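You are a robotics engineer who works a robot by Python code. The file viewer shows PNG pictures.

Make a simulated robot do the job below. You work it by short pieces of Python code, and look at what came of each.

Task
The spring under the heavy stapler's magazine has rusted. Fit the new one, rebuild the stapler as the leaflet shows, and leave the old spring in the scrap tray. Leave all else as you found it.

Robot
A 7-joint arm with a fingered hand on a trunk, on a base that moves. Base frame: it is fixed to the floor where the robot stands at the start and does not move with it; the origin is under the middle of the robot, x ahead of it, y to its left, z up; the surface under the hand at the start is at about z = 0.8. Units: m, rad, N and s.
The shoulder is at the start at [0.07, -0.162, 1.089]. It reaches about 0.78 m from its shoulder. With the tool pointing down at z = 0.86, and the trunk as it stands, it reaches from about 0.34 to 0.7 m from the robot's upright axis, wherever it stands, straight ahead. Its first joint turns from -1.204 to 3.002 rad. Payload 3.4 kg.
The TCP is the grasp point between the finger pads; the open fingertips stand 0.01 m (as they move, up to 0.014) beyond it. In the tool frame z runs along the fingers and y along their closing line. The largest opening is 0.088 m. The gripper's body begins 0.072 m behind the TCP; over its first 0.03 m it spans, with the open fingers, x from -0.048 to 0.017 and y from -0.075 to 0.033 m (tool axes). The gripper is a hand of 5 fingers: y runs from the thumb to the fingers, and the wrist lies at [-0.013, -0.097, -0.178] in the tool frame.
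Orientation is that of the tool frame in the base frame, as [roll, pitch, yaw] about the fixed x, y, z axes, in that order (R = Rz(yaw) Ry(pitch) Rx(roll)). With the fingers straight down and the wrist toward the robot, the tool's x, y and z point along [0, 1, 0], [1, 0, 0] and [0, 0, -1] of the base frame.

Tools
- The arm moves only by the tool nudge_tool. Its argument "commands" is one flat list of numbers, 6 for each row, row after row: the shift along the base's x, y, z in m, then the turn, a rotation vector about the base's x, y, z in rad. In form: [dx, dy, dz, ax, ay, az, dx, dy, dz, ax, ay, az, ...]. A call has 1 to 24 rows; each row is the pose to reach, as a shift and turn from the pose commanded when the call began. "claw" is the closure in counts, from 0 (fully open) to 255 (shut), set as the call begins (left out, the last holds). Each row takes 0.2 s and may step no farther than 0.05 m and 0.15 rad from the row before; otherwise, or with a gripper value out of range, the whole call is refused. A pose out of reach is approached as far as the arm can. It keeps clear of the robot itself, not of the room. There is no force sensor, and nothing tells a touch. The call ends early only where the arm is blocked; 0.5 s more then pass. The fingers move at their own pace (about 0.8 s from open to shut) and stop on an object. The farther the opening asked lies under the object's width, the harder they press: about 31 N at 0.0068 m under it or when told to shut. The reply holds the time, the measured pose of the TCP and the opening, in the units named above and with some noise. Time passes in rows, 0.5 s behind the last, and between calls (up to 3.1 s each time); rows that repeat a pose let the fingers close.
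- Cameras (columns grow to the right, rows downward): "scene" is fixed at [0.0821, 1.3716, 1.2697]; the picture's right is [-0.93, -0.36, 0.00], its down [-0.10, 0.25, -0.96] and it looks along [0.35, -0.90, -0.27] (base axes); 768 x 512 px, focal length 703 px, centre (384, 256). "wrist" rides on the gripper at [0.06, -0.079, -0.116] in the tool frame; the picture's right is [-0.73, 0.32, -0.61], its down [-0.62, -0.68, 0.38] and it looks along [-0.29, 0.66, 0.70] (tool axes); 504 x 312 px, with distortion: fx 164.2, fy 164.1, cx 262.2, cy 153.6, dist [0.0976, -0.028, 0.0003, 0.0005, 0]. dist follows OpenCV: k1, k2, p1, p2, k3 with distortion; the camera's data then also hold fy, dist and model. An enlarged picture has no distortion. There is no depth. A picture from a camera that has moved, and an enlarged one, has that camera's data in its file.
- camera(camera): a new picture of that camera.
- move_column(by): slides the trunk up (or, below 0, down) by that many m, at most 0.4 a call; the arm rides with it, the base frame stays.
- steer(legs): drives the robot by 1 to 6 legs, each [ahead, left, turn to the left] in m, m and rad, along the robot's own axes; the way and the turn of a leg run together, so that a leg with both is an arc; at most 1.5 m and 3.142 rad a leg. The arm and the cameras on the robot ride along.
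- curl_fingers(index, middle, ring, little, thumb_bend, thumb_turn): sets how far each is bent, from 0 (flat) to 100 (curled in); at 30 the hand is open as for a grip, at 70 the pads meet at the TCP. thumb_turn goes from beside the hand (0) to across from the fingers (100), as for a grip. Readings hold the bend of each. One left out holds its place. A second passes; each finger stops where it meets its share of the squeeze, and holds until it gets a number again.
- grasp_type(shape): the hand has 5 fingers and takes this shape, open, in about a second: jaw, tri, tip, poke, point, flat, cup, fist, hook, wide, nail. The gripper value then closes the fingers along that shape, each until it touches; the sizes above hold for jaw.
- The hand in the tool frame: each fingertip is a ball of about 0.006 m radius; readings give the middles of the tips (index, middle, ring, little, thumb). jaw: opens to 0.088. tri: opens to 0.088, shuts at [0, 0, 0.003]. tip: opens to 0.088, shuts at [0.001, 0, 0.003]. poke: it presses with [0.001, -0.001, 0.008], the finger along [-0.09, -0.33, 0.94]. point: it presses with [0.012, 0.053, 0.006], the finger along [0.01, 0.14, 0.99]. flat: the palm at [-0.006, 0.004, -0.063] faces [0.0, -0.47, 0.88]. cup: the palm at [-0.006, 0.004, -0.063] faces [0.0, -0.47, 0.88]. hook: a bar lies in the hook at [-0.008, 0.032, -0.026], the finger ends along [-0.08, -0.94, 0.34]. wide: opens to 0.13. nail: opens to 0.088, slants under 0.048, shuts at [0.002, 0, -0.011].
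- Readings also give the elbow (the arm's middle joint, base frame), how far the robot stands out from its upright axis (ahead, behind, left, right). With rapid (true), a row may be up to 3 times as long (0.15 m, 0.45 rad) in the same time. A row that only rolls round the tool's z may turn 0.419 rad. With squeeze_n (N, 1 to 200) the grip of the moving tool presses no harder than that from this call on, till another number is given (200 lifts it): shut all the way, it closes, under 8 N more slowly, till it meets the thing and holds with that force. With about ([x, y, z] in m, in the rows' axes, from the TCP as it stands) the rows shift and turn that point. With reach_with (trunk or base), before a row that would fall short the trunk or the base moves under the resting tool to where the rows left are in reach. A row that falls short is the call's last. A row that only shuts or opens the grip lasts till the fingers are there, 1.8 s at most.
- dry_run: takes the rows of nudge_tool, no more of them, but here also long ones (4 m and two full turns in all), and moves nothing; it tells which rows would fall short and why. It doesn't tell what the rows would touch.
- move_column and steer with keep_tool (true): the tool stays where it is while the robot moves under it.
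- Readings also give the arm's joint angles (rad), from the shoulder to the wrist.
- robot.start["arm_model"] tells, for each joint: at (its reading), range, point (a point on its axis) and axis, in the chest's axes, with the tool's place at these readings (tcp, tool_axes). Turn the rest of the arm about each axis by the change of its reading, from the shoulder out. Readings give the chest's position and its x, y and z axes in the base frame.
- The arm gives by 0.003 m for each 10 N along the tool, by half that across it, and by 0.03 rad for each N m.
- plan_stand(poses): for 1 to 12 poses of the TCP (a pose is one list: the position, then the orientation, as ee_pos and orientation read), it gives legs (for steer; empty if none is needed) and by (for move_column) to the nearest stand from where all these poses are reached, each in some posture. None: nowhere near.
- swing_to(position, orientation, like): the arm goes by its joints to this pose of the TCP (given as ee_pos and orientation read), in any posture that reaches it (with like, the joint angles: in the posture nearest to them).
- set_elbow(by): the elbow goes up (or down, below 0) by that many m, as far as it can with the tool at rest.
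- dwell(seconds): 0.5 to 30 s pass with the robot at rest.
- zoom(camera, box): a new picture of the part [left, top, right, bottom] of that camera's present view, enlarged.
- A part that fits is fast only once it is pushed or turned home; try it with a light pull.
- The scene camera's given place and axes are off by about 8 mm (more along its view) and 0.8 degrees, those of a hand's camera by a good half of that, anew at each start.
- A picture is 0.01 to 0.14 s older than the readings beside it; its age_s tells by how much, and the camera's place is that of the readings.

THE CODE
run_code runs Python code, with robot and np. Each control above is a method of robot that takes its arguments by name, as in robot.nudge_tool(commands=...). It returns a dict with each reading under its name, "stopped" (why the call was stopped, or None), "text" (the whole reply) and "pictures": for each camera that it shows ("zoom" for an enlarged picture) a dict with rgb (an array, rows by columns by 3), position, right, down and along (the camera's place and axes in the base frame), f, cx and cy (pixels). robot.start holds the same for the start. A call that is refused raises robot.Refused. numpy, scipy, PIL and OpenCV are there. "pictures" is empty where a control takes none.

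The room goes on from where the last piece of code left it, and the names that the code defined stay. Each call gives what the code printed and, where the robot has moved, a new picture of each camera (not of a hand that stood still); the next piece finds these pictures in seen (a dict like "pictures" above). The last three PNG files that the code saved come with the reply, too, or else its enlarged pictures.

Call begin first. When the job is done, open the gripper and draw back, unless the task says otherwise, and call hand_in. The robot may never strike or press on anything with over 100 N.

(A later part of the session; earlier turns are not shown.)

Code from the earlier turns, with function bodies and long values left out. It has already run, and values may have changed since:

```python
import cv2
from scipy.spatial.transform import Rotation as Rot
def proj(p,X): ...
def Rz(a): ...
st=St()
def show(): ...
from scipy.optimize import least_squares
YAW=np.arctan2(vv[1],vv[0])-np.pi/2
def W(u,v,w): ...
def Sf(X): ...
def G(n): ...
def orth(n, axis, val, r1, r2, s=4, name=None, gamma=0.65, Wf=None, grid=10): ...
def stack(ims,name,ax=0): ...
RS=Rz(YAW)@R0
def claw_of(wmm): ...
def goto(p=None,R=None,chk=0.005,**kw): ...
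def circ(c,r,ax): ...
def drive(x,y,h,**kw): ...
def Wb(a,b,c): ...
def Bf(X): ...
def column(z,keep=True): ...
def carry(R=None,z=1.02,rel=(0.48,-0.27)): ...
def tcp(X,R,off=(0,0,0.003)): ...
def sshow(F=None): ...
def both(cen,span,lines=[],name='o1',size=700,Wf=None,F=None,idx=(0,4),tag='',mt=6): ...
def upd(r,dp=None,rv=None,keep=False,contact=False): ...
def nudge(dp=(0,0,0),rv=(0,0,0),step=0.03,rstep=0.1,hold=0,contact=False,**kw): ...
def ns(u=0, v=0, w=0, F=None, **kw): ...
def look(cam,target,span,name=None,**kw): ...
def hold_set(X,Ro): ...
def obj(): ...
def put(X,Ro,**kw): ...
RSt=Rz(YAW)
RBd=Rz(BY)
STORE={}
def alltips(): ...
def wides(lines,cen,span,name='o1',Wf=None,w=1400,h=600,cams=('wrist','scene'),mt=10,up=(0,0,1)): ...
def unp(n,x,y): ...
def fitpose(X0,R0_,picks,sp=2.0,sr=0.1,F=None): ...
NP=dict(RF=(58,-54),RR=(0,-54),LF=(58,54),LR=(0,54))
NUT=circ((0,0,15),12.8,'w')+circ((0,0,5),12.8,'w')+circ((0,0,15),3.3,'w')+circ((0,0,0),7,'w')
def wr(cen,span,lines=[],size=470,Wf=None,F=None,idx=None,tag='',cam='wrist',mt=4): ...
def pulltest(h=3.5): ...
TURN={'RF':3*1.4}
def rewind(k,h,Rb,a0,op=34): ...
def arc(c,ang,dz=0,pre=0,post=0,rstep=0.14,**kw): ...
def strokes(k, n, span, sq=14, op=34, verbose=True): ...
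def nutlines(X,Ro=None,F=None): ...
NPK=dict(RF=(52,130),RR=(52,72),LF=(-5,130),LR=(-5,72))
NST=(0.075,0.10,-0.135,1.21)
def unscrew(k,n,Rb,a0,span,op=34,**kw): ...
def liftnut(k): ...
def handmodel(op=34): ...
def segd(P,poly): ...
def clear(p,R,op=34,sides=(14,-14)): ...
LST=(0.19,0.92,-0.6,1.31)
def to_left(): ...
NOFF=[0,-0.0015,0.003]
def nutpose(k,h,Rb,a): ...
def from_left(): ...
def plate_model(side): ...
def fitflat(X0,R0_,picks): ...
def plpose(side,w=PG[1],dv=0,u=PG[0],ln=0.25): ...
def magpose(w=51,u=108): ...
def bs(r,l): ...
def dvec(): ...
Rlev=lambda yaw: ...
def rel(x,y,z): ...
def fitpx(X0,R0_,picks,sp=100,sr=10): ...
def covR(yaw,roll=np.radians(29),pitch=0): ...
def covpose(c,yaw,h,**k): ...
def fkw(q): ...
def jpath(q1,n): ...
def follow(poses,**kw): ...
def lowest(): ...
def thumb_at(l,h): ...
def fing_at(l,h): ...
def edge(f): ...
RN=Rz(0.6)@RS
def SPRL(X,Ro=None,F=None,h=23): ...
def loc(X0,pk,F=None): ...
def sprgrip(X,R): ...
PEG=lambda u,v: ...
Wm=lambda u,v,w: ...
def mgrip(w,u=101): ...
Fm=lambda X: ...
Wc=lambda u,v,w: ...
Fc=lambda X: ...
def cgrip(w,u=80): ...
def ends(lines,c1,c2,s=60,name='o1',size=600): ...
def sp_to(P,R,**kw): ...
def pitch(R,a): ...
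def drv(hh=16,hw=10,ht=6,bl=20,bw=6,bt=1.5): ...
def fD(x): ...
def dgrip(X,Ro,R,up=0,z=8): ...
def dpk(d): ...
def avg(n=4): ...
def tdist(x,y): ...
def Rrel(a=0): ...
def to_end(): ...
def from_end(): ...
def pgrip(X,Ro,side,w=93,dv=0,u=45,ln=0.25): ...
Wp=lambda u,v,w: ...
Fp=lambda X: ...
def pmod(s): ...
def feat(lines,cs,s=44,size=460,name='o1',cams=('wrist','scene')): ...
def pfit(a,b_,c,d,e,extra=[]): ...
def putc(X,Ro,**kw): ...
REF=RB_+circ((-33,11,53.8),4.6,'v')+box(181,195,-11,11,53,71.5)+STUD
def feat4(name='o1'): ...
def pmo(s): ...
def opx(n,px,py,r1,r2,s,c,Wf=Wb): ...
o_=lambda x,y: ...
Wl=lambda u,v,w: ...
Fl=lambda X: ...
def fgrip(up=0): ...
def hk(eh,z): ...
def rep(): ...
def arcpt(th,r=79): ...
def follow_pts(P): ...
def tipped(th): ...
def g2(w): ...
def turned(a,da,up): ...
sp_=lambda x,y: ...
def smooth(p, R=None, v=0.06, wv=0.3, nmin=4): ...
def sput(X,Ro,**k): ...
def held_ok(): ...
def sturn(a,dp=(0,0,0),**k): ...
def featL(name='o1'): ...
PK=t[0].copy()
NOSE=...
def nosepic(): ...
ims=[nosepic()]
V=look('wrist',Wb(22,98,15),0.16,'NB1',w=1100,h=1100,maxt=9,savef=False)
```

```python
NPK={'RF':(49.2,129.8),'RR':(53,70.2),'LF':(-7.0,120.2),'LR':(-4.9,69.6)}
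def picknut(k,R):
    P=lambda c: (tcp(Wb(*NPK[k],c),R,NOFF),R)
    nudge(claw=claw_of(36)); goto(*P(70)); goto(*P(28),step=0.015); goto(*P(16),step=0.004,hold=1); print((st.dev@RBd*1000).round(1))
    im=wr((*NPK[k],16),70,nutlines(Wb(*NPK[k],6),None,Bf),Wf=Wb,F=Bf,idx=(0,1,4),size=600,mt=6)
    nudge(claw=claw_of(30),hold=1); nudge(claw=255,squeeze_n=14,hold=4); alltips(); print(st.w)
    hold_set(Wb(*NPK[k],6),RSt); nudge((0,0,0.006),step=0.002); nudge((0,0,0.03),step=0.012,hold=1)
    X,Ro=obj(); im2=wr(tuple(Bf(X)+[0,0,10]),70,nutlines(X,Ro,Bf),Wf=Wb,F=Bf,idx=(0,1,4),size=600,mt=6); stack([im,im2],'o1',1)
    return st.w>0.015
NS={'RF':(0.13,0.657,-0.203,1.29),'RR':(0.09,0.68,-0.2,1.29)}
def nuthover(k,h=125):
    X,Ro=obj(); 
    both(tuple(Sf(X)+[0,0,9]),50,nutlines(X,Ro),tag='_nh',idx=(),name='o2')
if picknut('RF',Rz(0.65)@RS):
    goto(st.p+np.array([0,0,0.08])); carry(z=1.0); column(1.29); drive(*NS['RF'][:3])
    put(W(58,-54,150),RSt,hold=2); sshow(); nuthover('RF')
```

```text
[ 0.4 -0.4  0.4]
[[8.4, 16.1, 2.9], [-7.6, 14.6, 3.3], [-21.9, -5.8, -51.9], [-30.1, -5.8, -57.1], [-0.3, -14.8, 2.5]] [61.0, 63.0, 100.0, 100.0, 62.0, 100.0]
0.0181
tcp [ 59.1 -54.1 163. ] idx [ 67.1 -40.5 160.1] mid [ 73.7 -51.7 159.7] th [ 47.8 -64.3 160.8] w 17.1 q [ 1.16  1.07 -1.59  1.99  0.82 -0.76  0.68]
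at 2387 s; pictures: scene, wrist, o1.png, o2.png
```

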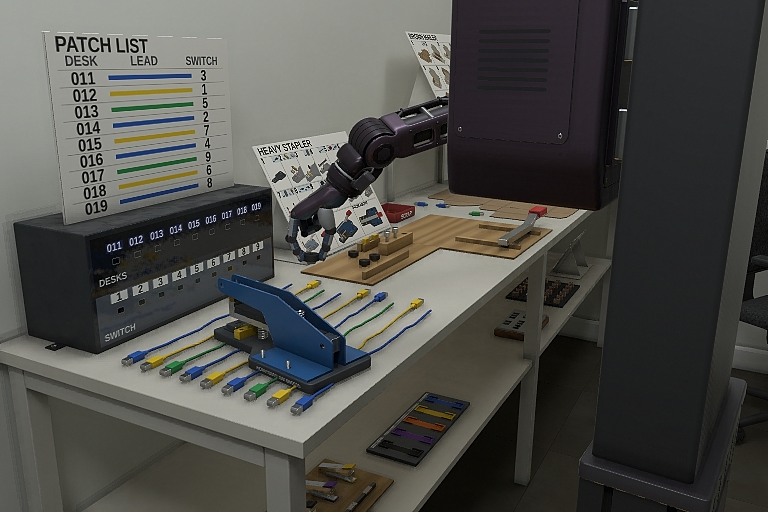

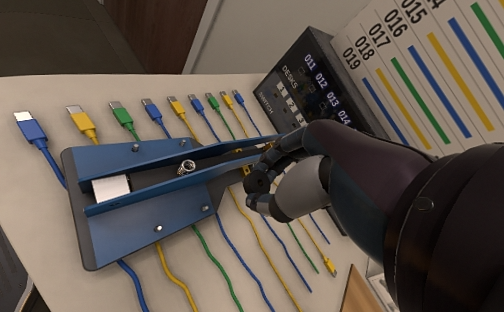

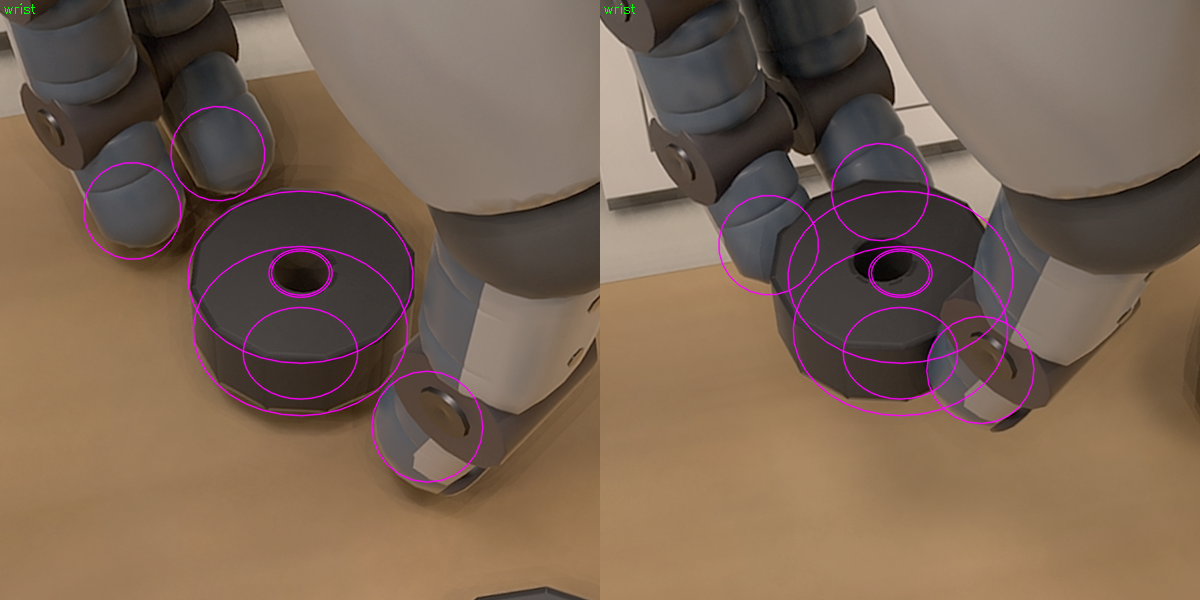

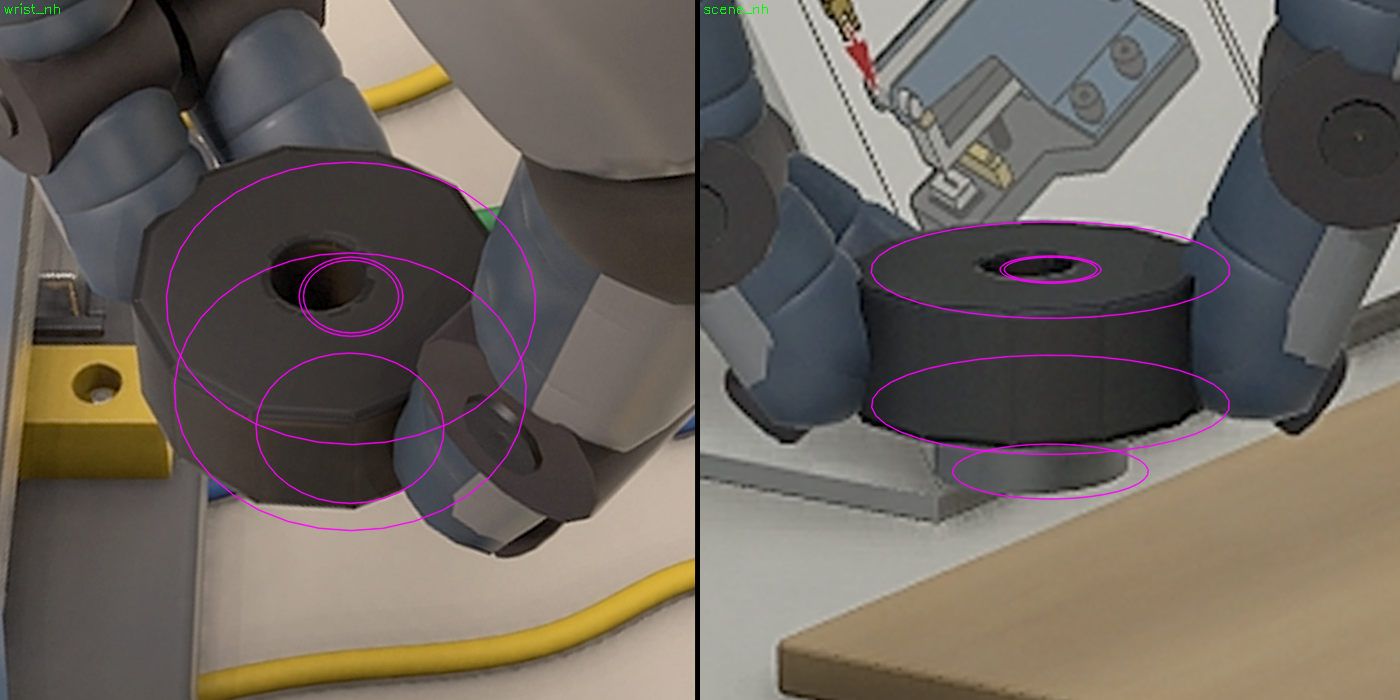

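```python
def nutfit(wt,wb,stp,sb):
    X,Ro=obj(); pk=[((0,0,15),'wrist_nh',wt),((0,0,5),'wrist_nh',wb),((0,0,15),'scene_nh',stp),((0,0,0),'scene_nh',sb)]
    Xn,Rn=fitpose(X,Ro,pk,sp=5,sr=0.03); hold_set(Xn,Ro); print((st.held[0]*1000).round(1))
nutfit((323,278),(323,368),(1027,266),(1031,466))
def studl(k): return circ((*NP[k],35),2,'w')+circ((*NP[k],34),3,'w')+circ((*NP[k],23),3.5,'w')
def nutdown(k,h=56):
    put(W(*NP[k],h+30),RSt,step=0.02); put(W(*NP[k],h),RSt,step=0.01,hold=2); print((st.dev@RSt*1000).round(1))
    X,Ro=obj(); both((*NP[k],40),50,nutlines(X,Ro)+studl(k),tag='_nd',idx=())
nutdown('RF')
```

```text
shift [0.57 1.7  0.68] rot deg [-0.52  0.67  0.  ] res mm [ 0.07  0.22  0.2   0.28 -0.2  -0.24 -0.26 -0.09]
[ 1.2 -0.1 12.5]
[ 0.   1.  -0.2]
at 2390 s; pictures: scene, wrist, o1.png
```

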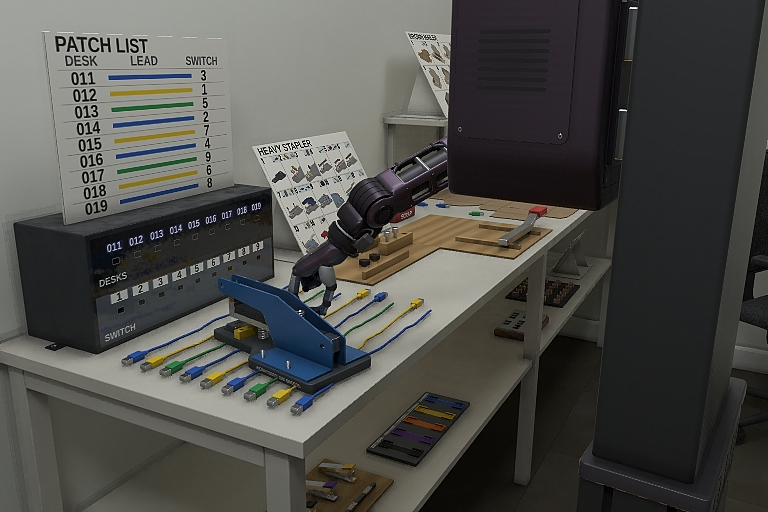

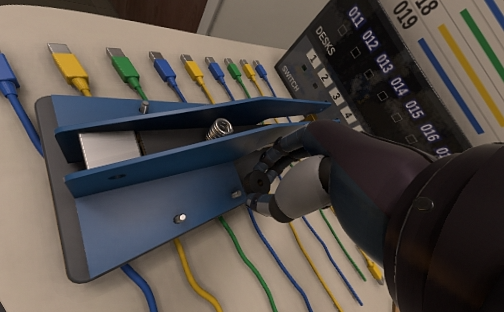

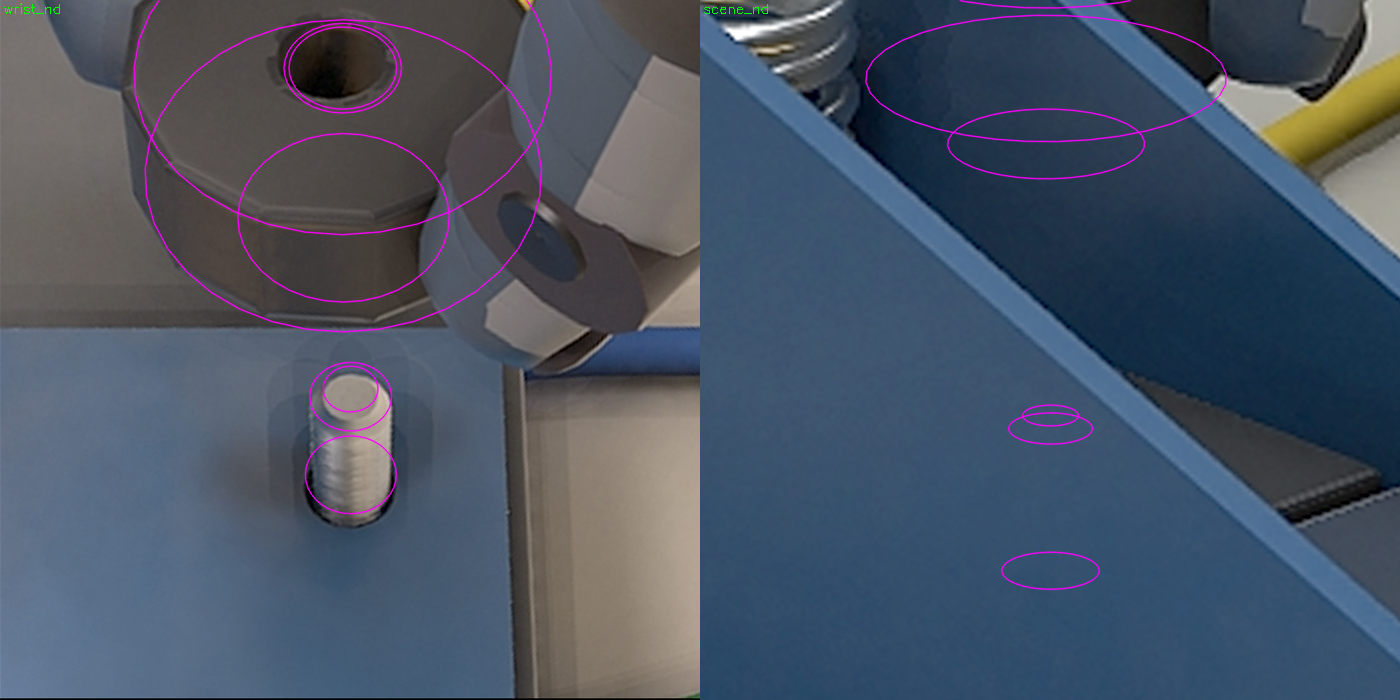

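```python
def onw(n,xy,w):
    V=G(n); uv=unp(n,*xy); X=W(0,0,w)
    s=least_squares(lambda x: proj(V,W(x[0],x[1],w))[0]-uv,[30,0.]); return s.x
def nutalign(k,pn,ps,ws=34.7):
    h=Sf(obj()[0])[2]; a=onw('wrist_nd',pn,h+15); s=onw('wrist_nd',ps,ws); print('nut',a.round(2),'stud',s.round(2)); return s-a
def nutseat(k,d,stop=25.5):
    h=Sf(obj()[0])[2]; ns(d[0],d[1],38-h,step=0.004,hold=1,contact=True); out=[]
    for w in (34,31,28.5,27,stop):
        ns(w=w-Sf(obj()[0])[2],step=0.001,hold=2,contact=True); out.append((w,(st.dev@RSt*1000).round(1).tolist()))
        if st.dev[2]>0.002: break
    print(out)
def nutpic(k,h,name='o1',cams=('wrist',)):
    ims=[wr((*NP[k],33),50,nutlines(W(*NP[k],h))+studl(k),size=600,mt=6,cam=c,tag='_np') for c in cams]
    if name: stack(ims,name,1)
    return ims
d=nutalign('RF',(335,60),(351,398)); nutseat('RF',d); print(Sf(obj()[0])); nutpic('RF',27.2);
```

```text
nut [ 58.59 -53.13] stud [ 57.36 -54.06]
[(34, [1.2, 0.7, 0.9]), (31, [0.5, 0.2, 0.7]), (28.5, [0.9, -0.1, 0.4]), (27, [1.5, 0.2, -0.5]), (25.5, [1.6, 0.2, 0.6])]
[ 56.7614 -54.5043  25.5   ]
at 2396 s; pictures: scene, wrist, o1.png
```

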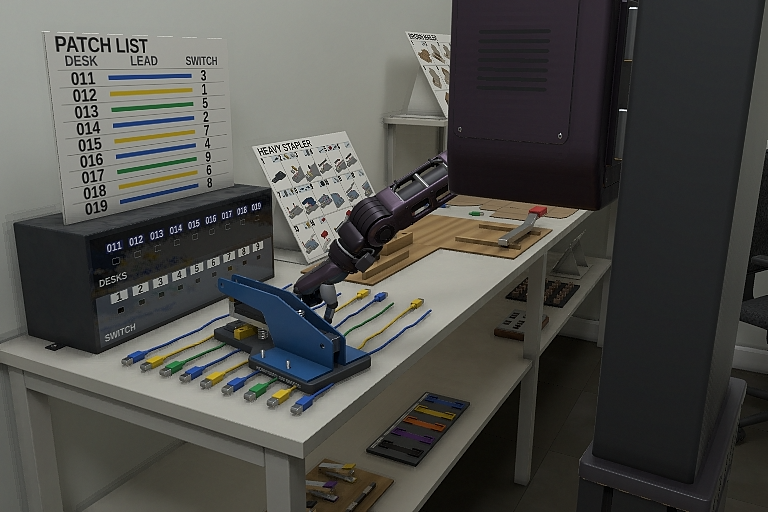

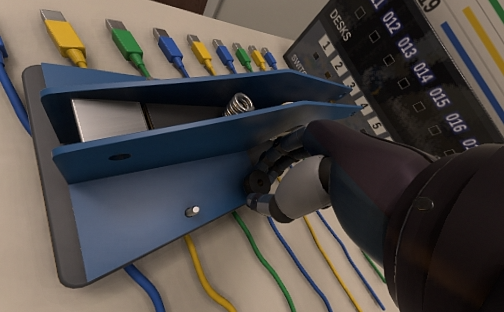

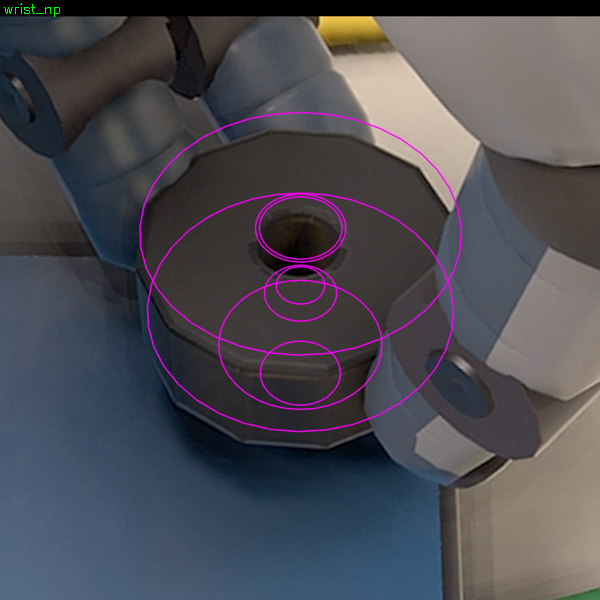

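```python
for i in range(2):
    ns(w=-1,step=0.001,hold=2,contact=True); print(Sf(obj()[0]).round(1),(st.dev@RSt*1000).round(1))
    if st.dev[2]>0.0012: break
c=W(57.6,-54,33)
arc(c,-1.43,dz=-0.0002,post=1); TURN['RF']-=1.43; print((st.dev@RSt*1000).round(1),st.devr[2],st.w)
ims=nutpic('RF',27,None)
unscrew('RF',3,RS,0.65,-1.43)
d0=st.dev[2]*1000; d=pulltest(3); print('pull',round(d0,1),round(d,1),st.w); ims+=nutpic('RF',26.3,None)
ns(0,0,-3,contact=True); ims+=nutpic('RF',26.3,None); stack([cv2.resize(i,(460,460)) for i in ims],'o1',1)
```

```text
[ 56.8 -54.5  24.5] [1.7 0.2 1.6]
[ 0.5 -1.1  1.4] -0.002990448819165101 0.018
RF turns 3.34 [[0.3, 1.0, -0.8, -3.5, 16.9], [-0.6, 0.9, 0.6, -5.9, 16.7], [-1.5, -0.6, -0.3, -5.7, 16.3]]
pull -0.3 -2.5 0.0164
at 2426 s; pictures: scene, wrist, o1.png
```

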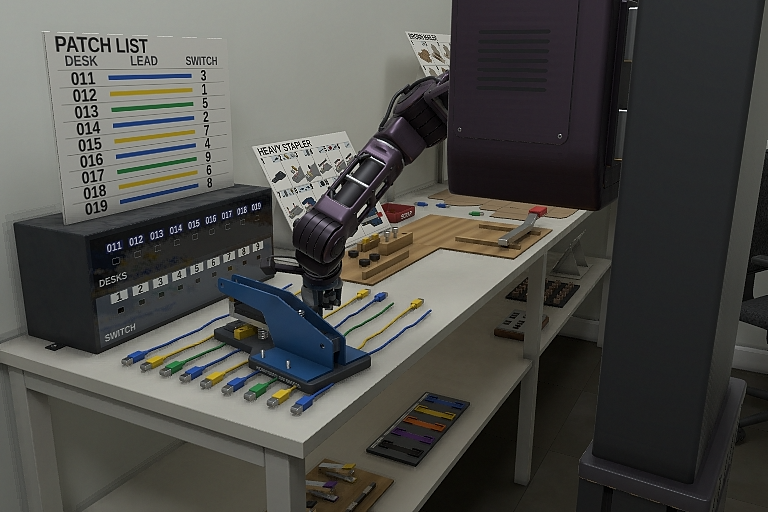

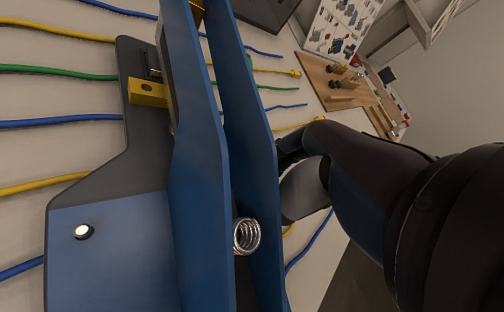

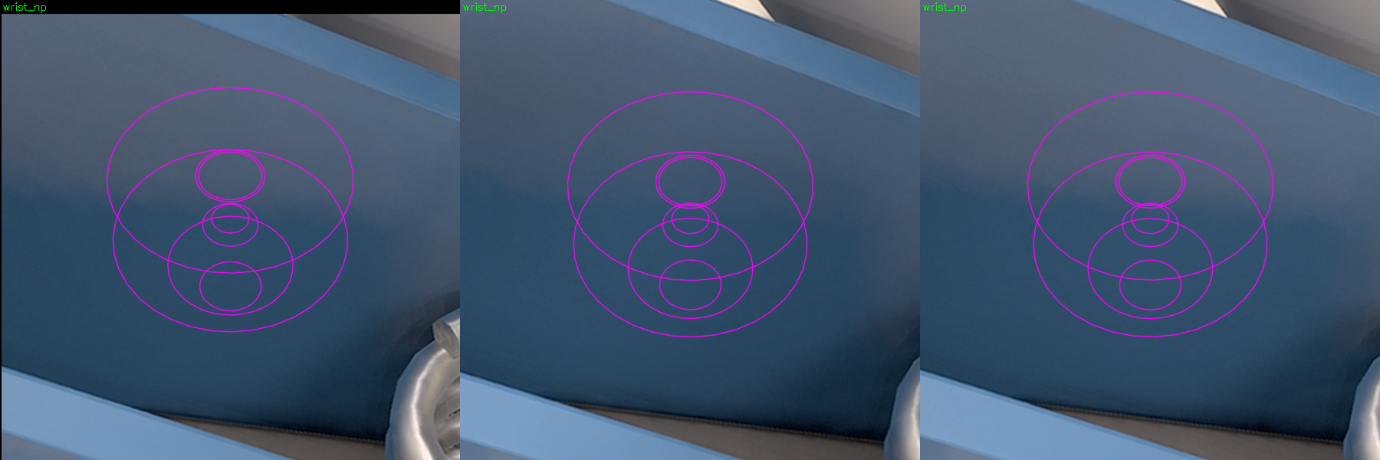

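```python
print(TURN, NP, NPK)
show()
```

```text
{'RF': 20.999999999999996, 'RR': 27.169999999999998, 'LR': 26.56, 'LF': 26.62} {'RF': (58, -54), 'RR': (0, -54), 'LF': (58, 54), 'LR': (0, 54)} {'RF': (49.2, 129.8), 'RR': (53, 70.2), 'LF': (-7.0, 120.2), 'LR': (-4.9, 69.6)}
t 2426.4 p [0.5603 0.3869 0.8393] rpy [-3.141, -0.001, 0.436] w 0.0164 q [ 1.26   0.506 -2.131  1.637  0.688 -1.391  2.489] base [0.1345, 0.6514, -0.204] chest z 1.2875
at 2426 s; pictures: none, as the robot has not moved
```

```python
print(unscrew('RF',6,RS,0.65,-1.43))
rewind('RF',33+TURN['RF']/2/np.pi,RS,0.65)
nutpic('RF',23+TURN['RF']/2/np.pi)
```

```text
RF turns 1.98 [[-1.0, -0.3, 0.2, -1.9, 16.0], [-1.0, -1.3, 0.3, -0.4, 16.1], [-1.1, -0.3, 0.9, -2.8, 14.9], [-0.1, -0.6, -0.7, -0.8, 15.9], [-2.1, -0.0, -0.3, -5.9, 16.5], [-1.5, -0.8, 1.0, 0.8, 17.4]]
True
at 2480 s; pictures: scene, wrist, o1.png
```

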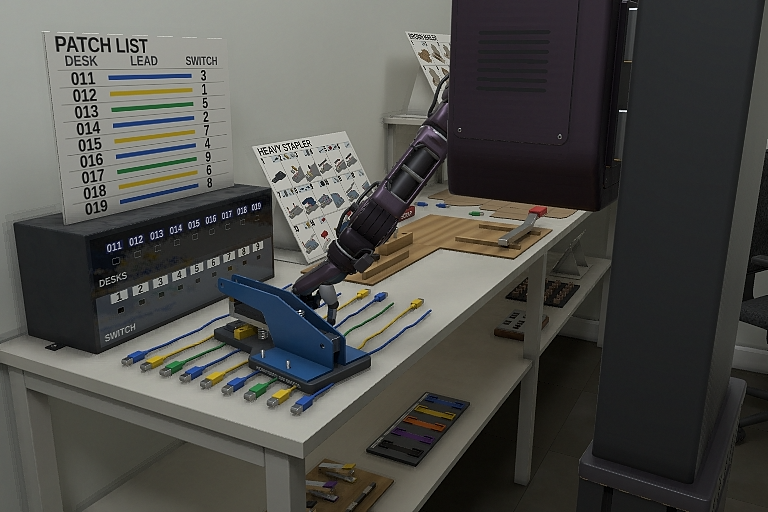

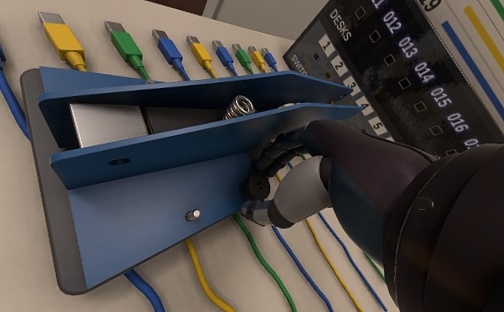

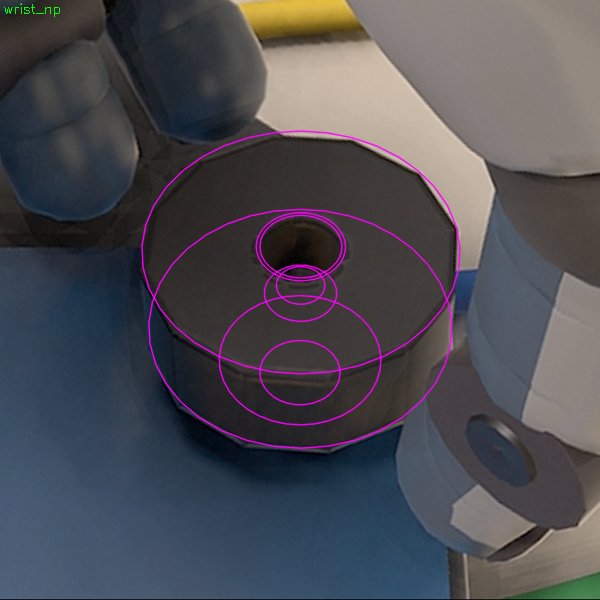

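```python
print(strokes('RF',5,-1.43))
rewind('RF',33+TURN['RF']/2/np.pi,RS,0.65)
nutpic('RF',23+TURN['RF']/2/np.pi)
```

```text
RF turns 0.84 [[-1.7, 0.6, 0.7, 2.7, 16.9], [-2.5, -0.0, 0.8, 0.9, 14.6], [-2.2, -0.2, 0.6, -2.0, 15.9], [-1.2, 0.0, -0.4, 2.5, 16.2], [-0.6, -0.6, 0.5, 5.0, 16.3]]
True
at 2521 s; pictures: scene, wrist, o1.png
```

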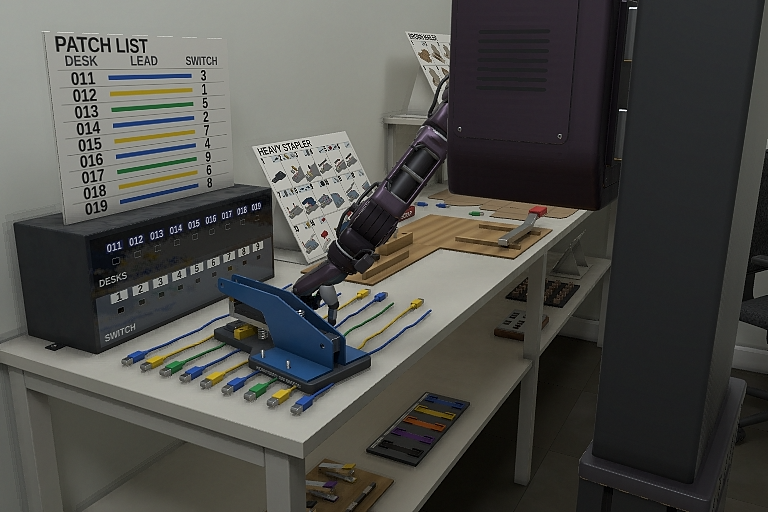

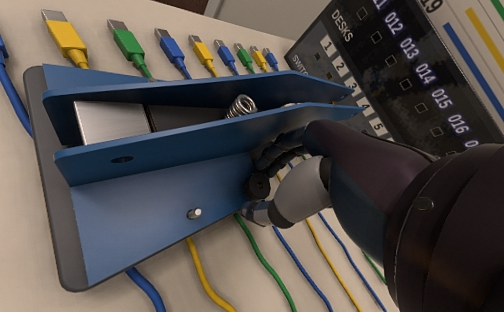

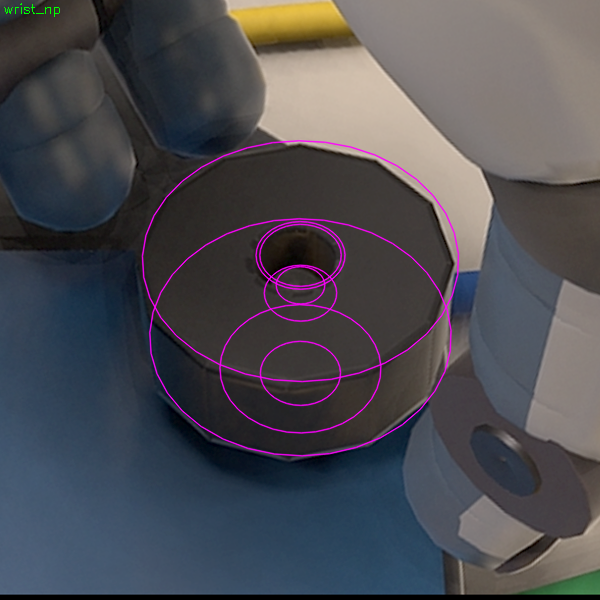

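```python
print(np.degrees(YAW), W(0,0,0))
print(len(REF), [np.round(l,1).tolist() for l in REF][:12])
wides(REF+studl('RR')+studl('LF')+studl('LR'),(40,0,50),300)
```

```text
-20.153387411834622 [0.5235 0.4591 0.8   ]
33 [[[-44, -11, 43], [-44, -11, 65]], [[-44, -11, 43], [-44, 11, 43]], [[-44, -11, 43], [-20, -11, 43]], [[-44, -11, 65], [-44, 11, 65]], [[-44, -11, 65], [-20, -11, 65]], [[-44, 11, 43], [-44, 11, 65]], [[-44, 11, 43], [-20, 11, 43]], [[-44, 11, 65], [-20, 11, 65]], [[-20, -11, 43], [-20, -11, 65]], [[-20, -11, 43], [-20, 11, 43]], [[-20, -11, 65], [-20, 11, 65]], [[-20, 11, 43], [-20, 11, 65]]]
at 2521 s; pictures: o1.png
```

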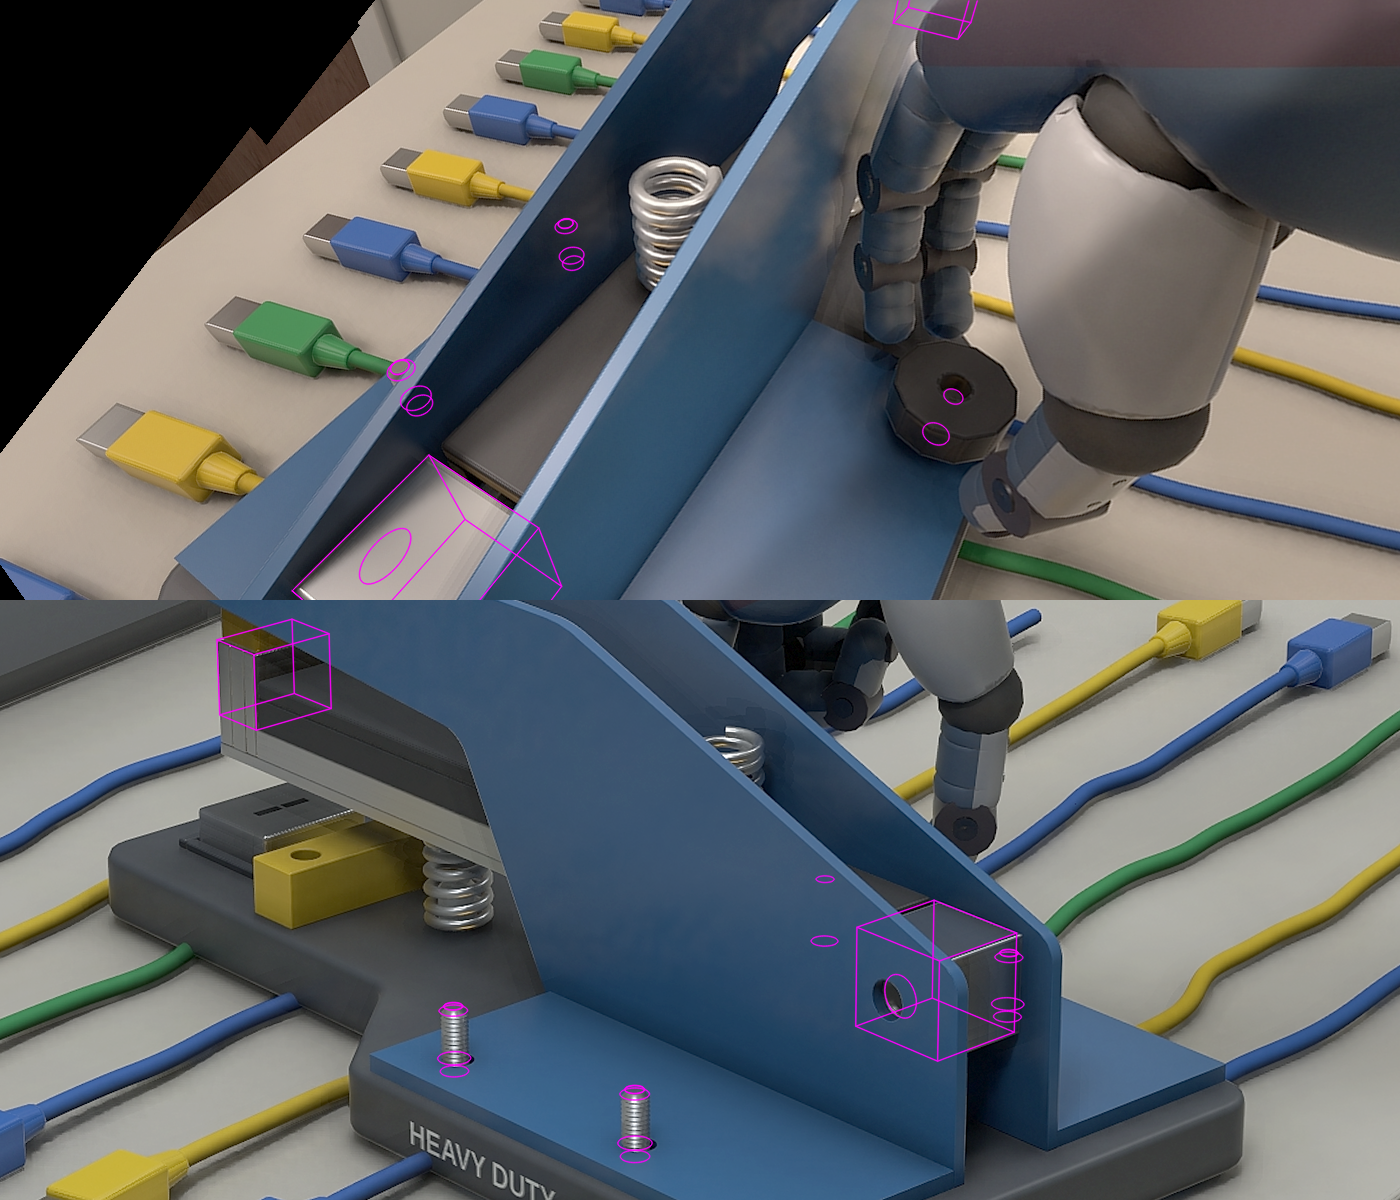

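```python
def onestroke(k,Rb,a0,span,sq=14):
    ok=strokes(k,1,span,sq=sq); rewind(k,33+max(TURN[k],0)/2/np.pi,Rb,a0)
    return nutpic(k,23+max(TURN[k],0)/2/np.pi,name=None)[0]
ims=[onestroke('RF',RS,0.65,-1.3) for i in range(3)]
stack(ims,'o1',1)
```

```text
RF turns 0.63 [[-1.5, 0.2, 0.8, -8.0, 18.8]]
RF turns 0.42 [[0.2, -1.4, 0.2, -3.8, 15.1]]
RF turns 0.22 [[-0.3, 0.4, -0.0, 0.0, 15.9]]
at 2548 s; pictures: scene, wrist, o1.png
```

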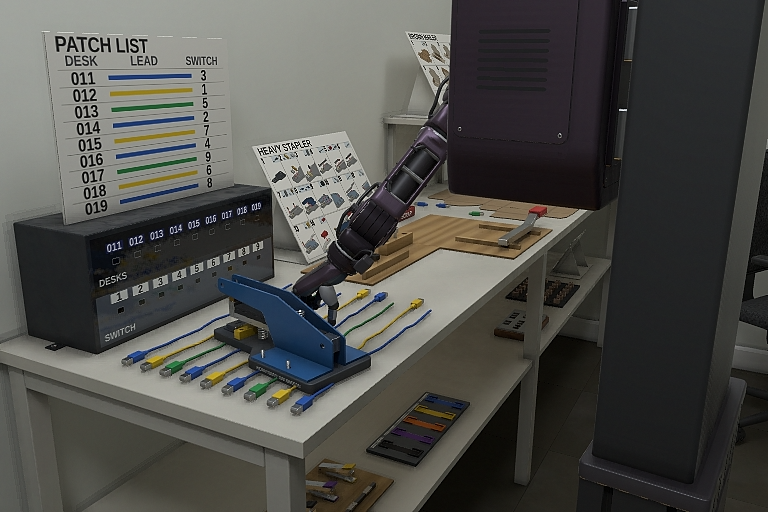

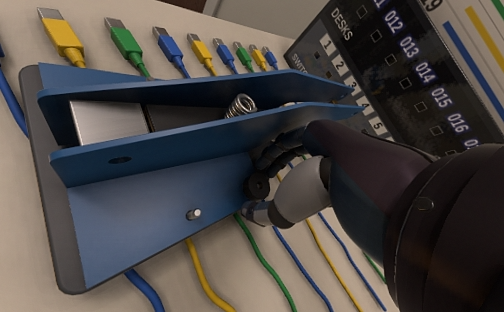

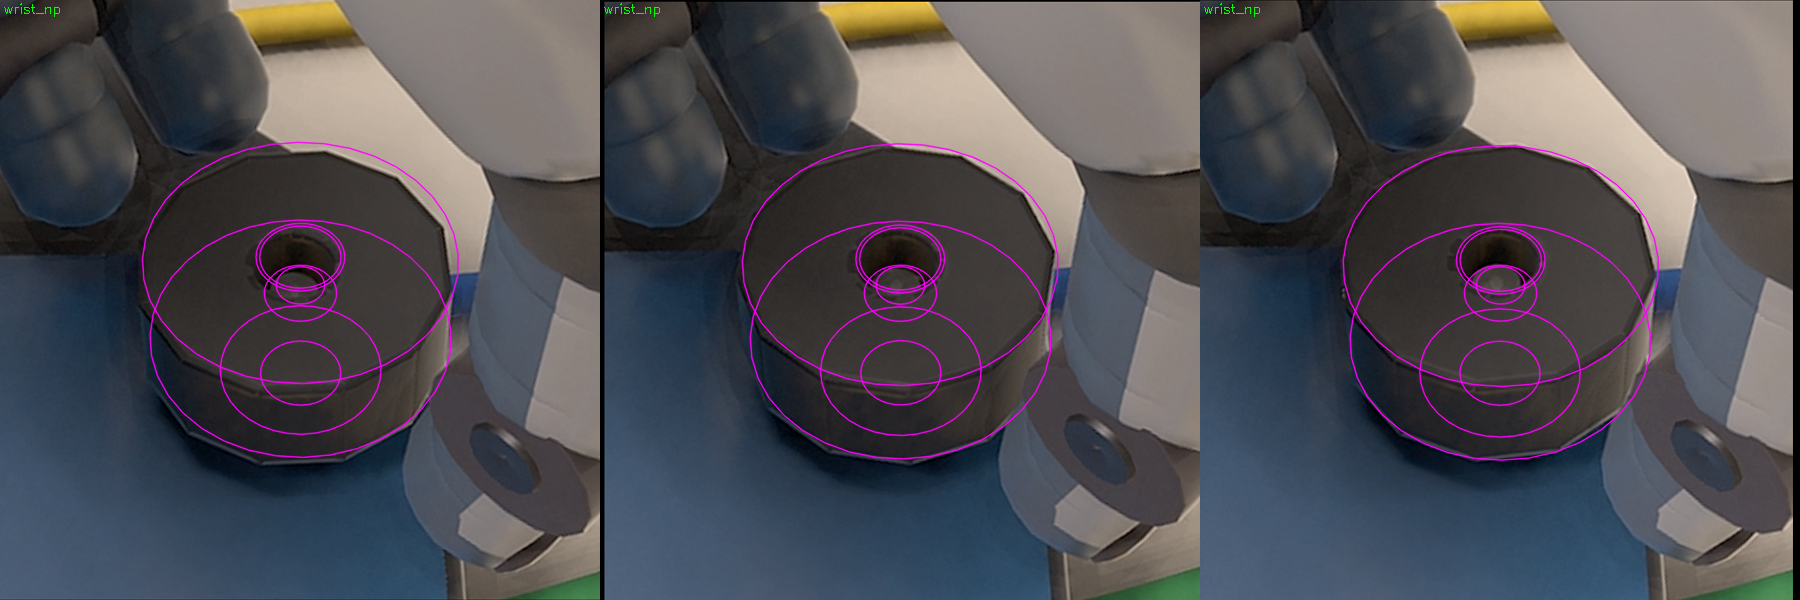

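```python
ims=[onestroke('RF',RS,0.65,-1.3) for i in range(3)]
stack(ims,'o1',1)
```

```text
RF turns 0.01 [[-1.0, 0.7, 0.4, 8.9, 17.0]]
RF turns -0.2 [[-0.6, -1.7, -0.8, 0.6, 16.5]]
stroke? [-3.4759 -4.3989  0.5623 -2.8129 15.4   ]
at 2577 s; pictures: scene, wrist, o1.png
```

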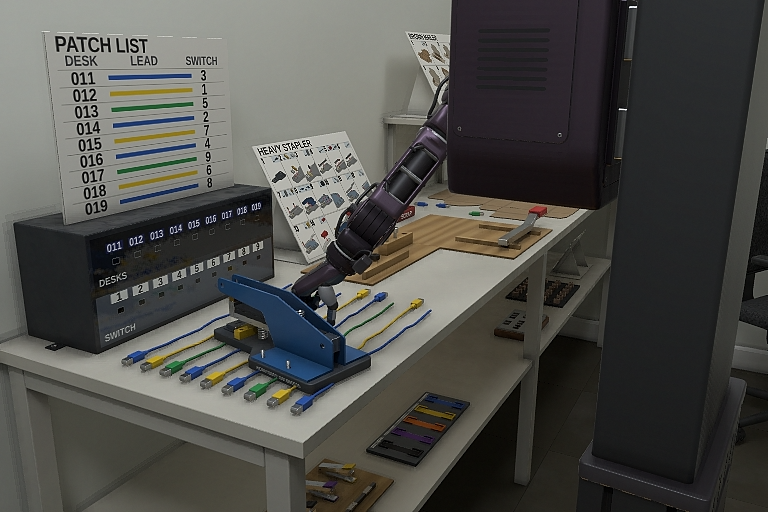

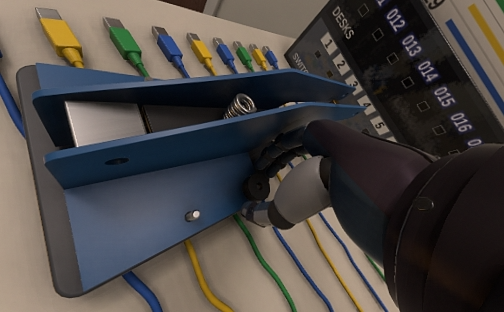

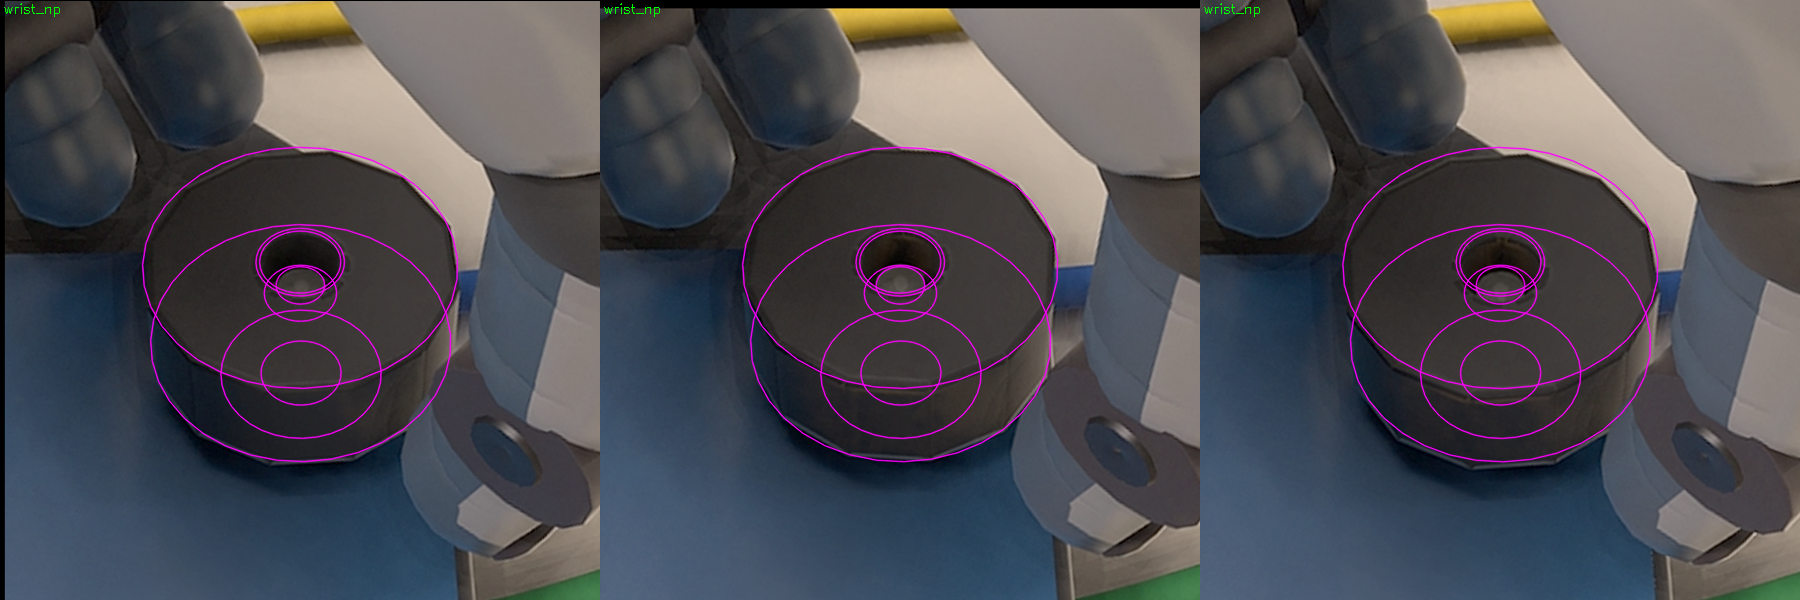

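```python
wides(REF+studl('RR')+studl('LF')+studl('LR'),(40,0,50),300)
a=wr((*NP['LR'],30),30,studl('LR'),size=450,cam='scene',mt=6); b=wr((*NP['LF'],30),30,studl('LF'),size=450,cam='scene',mt=6); c=nosepic(); d=wr((*NP['RR'],30),30,studl('RR'),size=450,mt=6)
stack([a,b,c,d],'o2',1)
```

```text
at 2577 s; pictures: o1.png, o2.png
```

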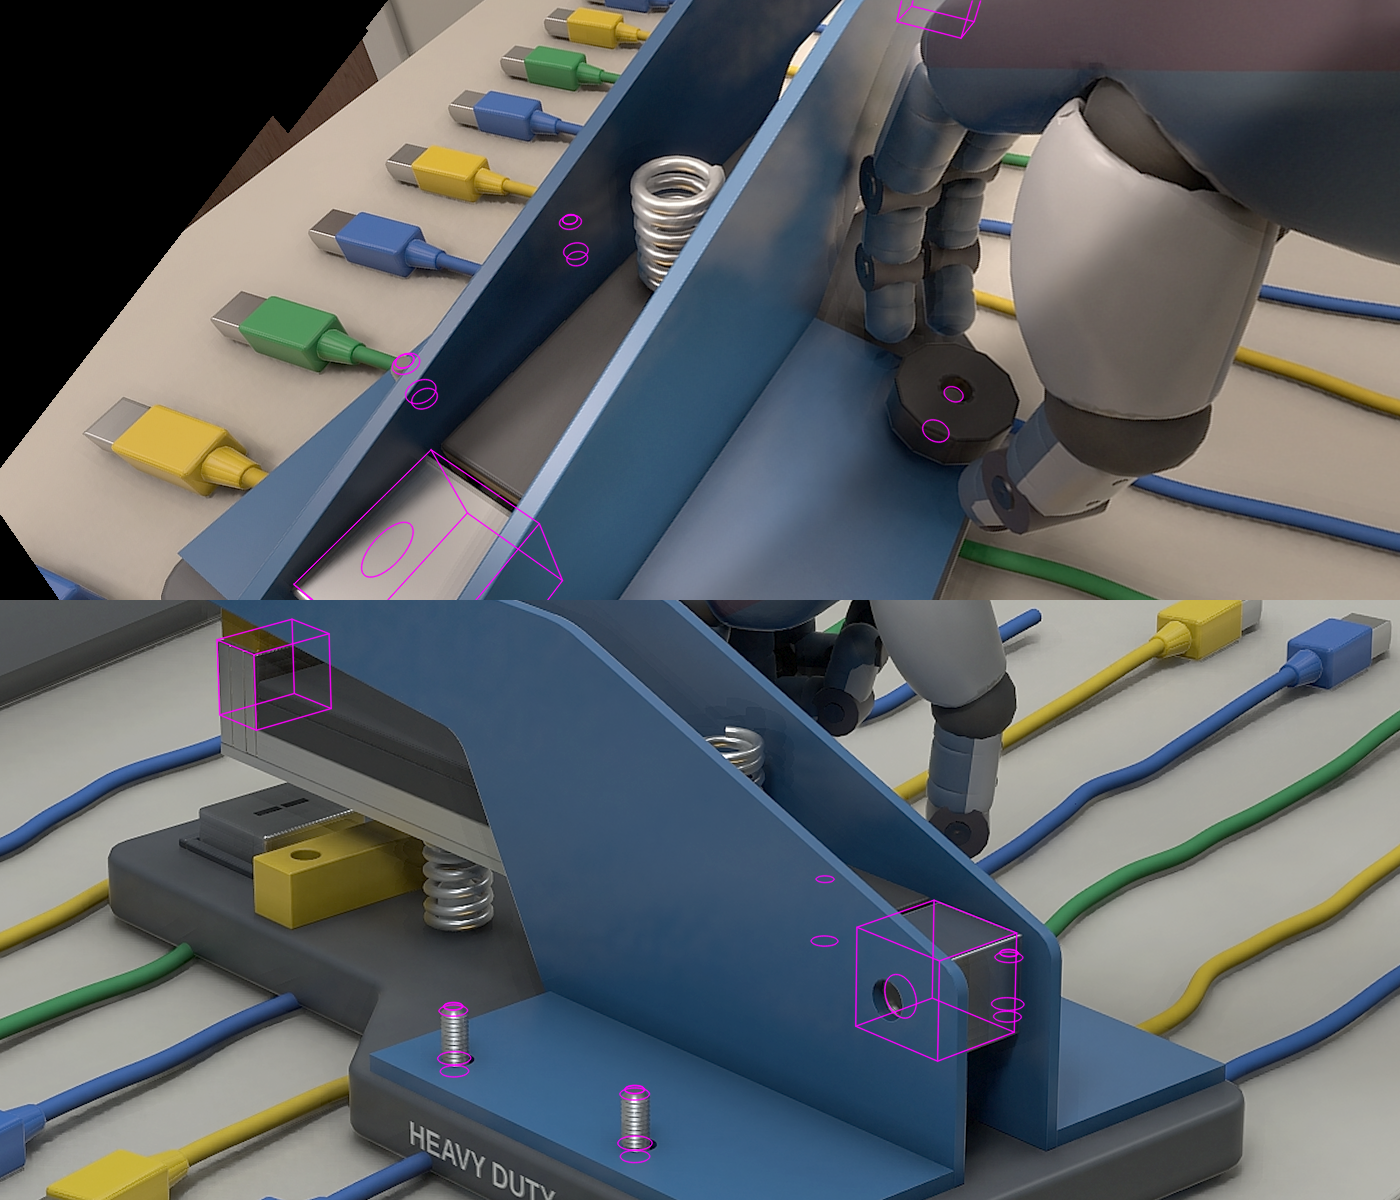

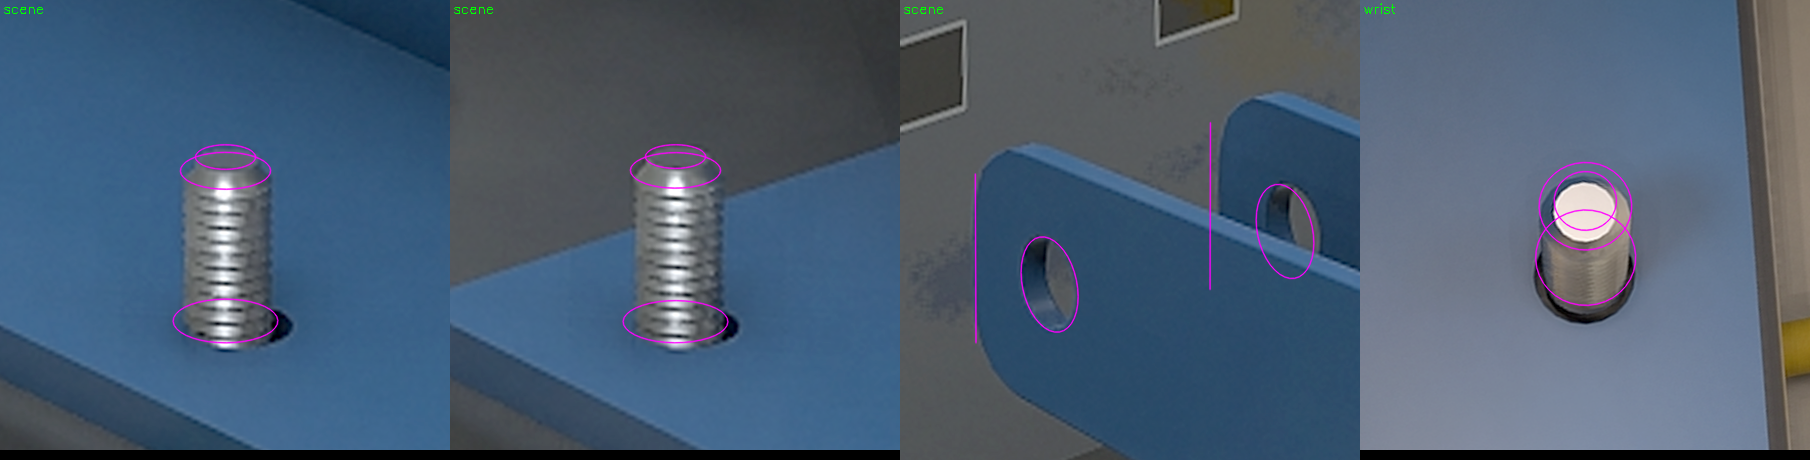

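```python
def nuttop(k,w=38,s=14):
    look('wrist',W(*NP[k],35),0.05,'wrist_nt',w=600,h=600,maxt=6,savef=False)
    return orth('wrist_nt','w',w,(NP[k][0]-17,NP[k][0]+17),(NP[k][1]-17,NP[k][1]+17),s=s,grid=100,gamma=0.5)
TURN['RF']=0
ims=[nuttop('RF')]
for i in range(2):
    strokes('RF',1,-0.8,sq=20); TURN['RF']=0; rewind('RF',33,RS,0.65); ims.append(nuttop('RF'))
stack(ims,'o1',1)
```

```text
RF turns -0.13 [[1.5, -1.7, 0.8, 5.8, 12.9]]
RF turns -0.13 [[-0.8, 3.6, 1.0, 4.2, 15.2]]
at 2593 s; pictures: scene, wrist, o1.png
```

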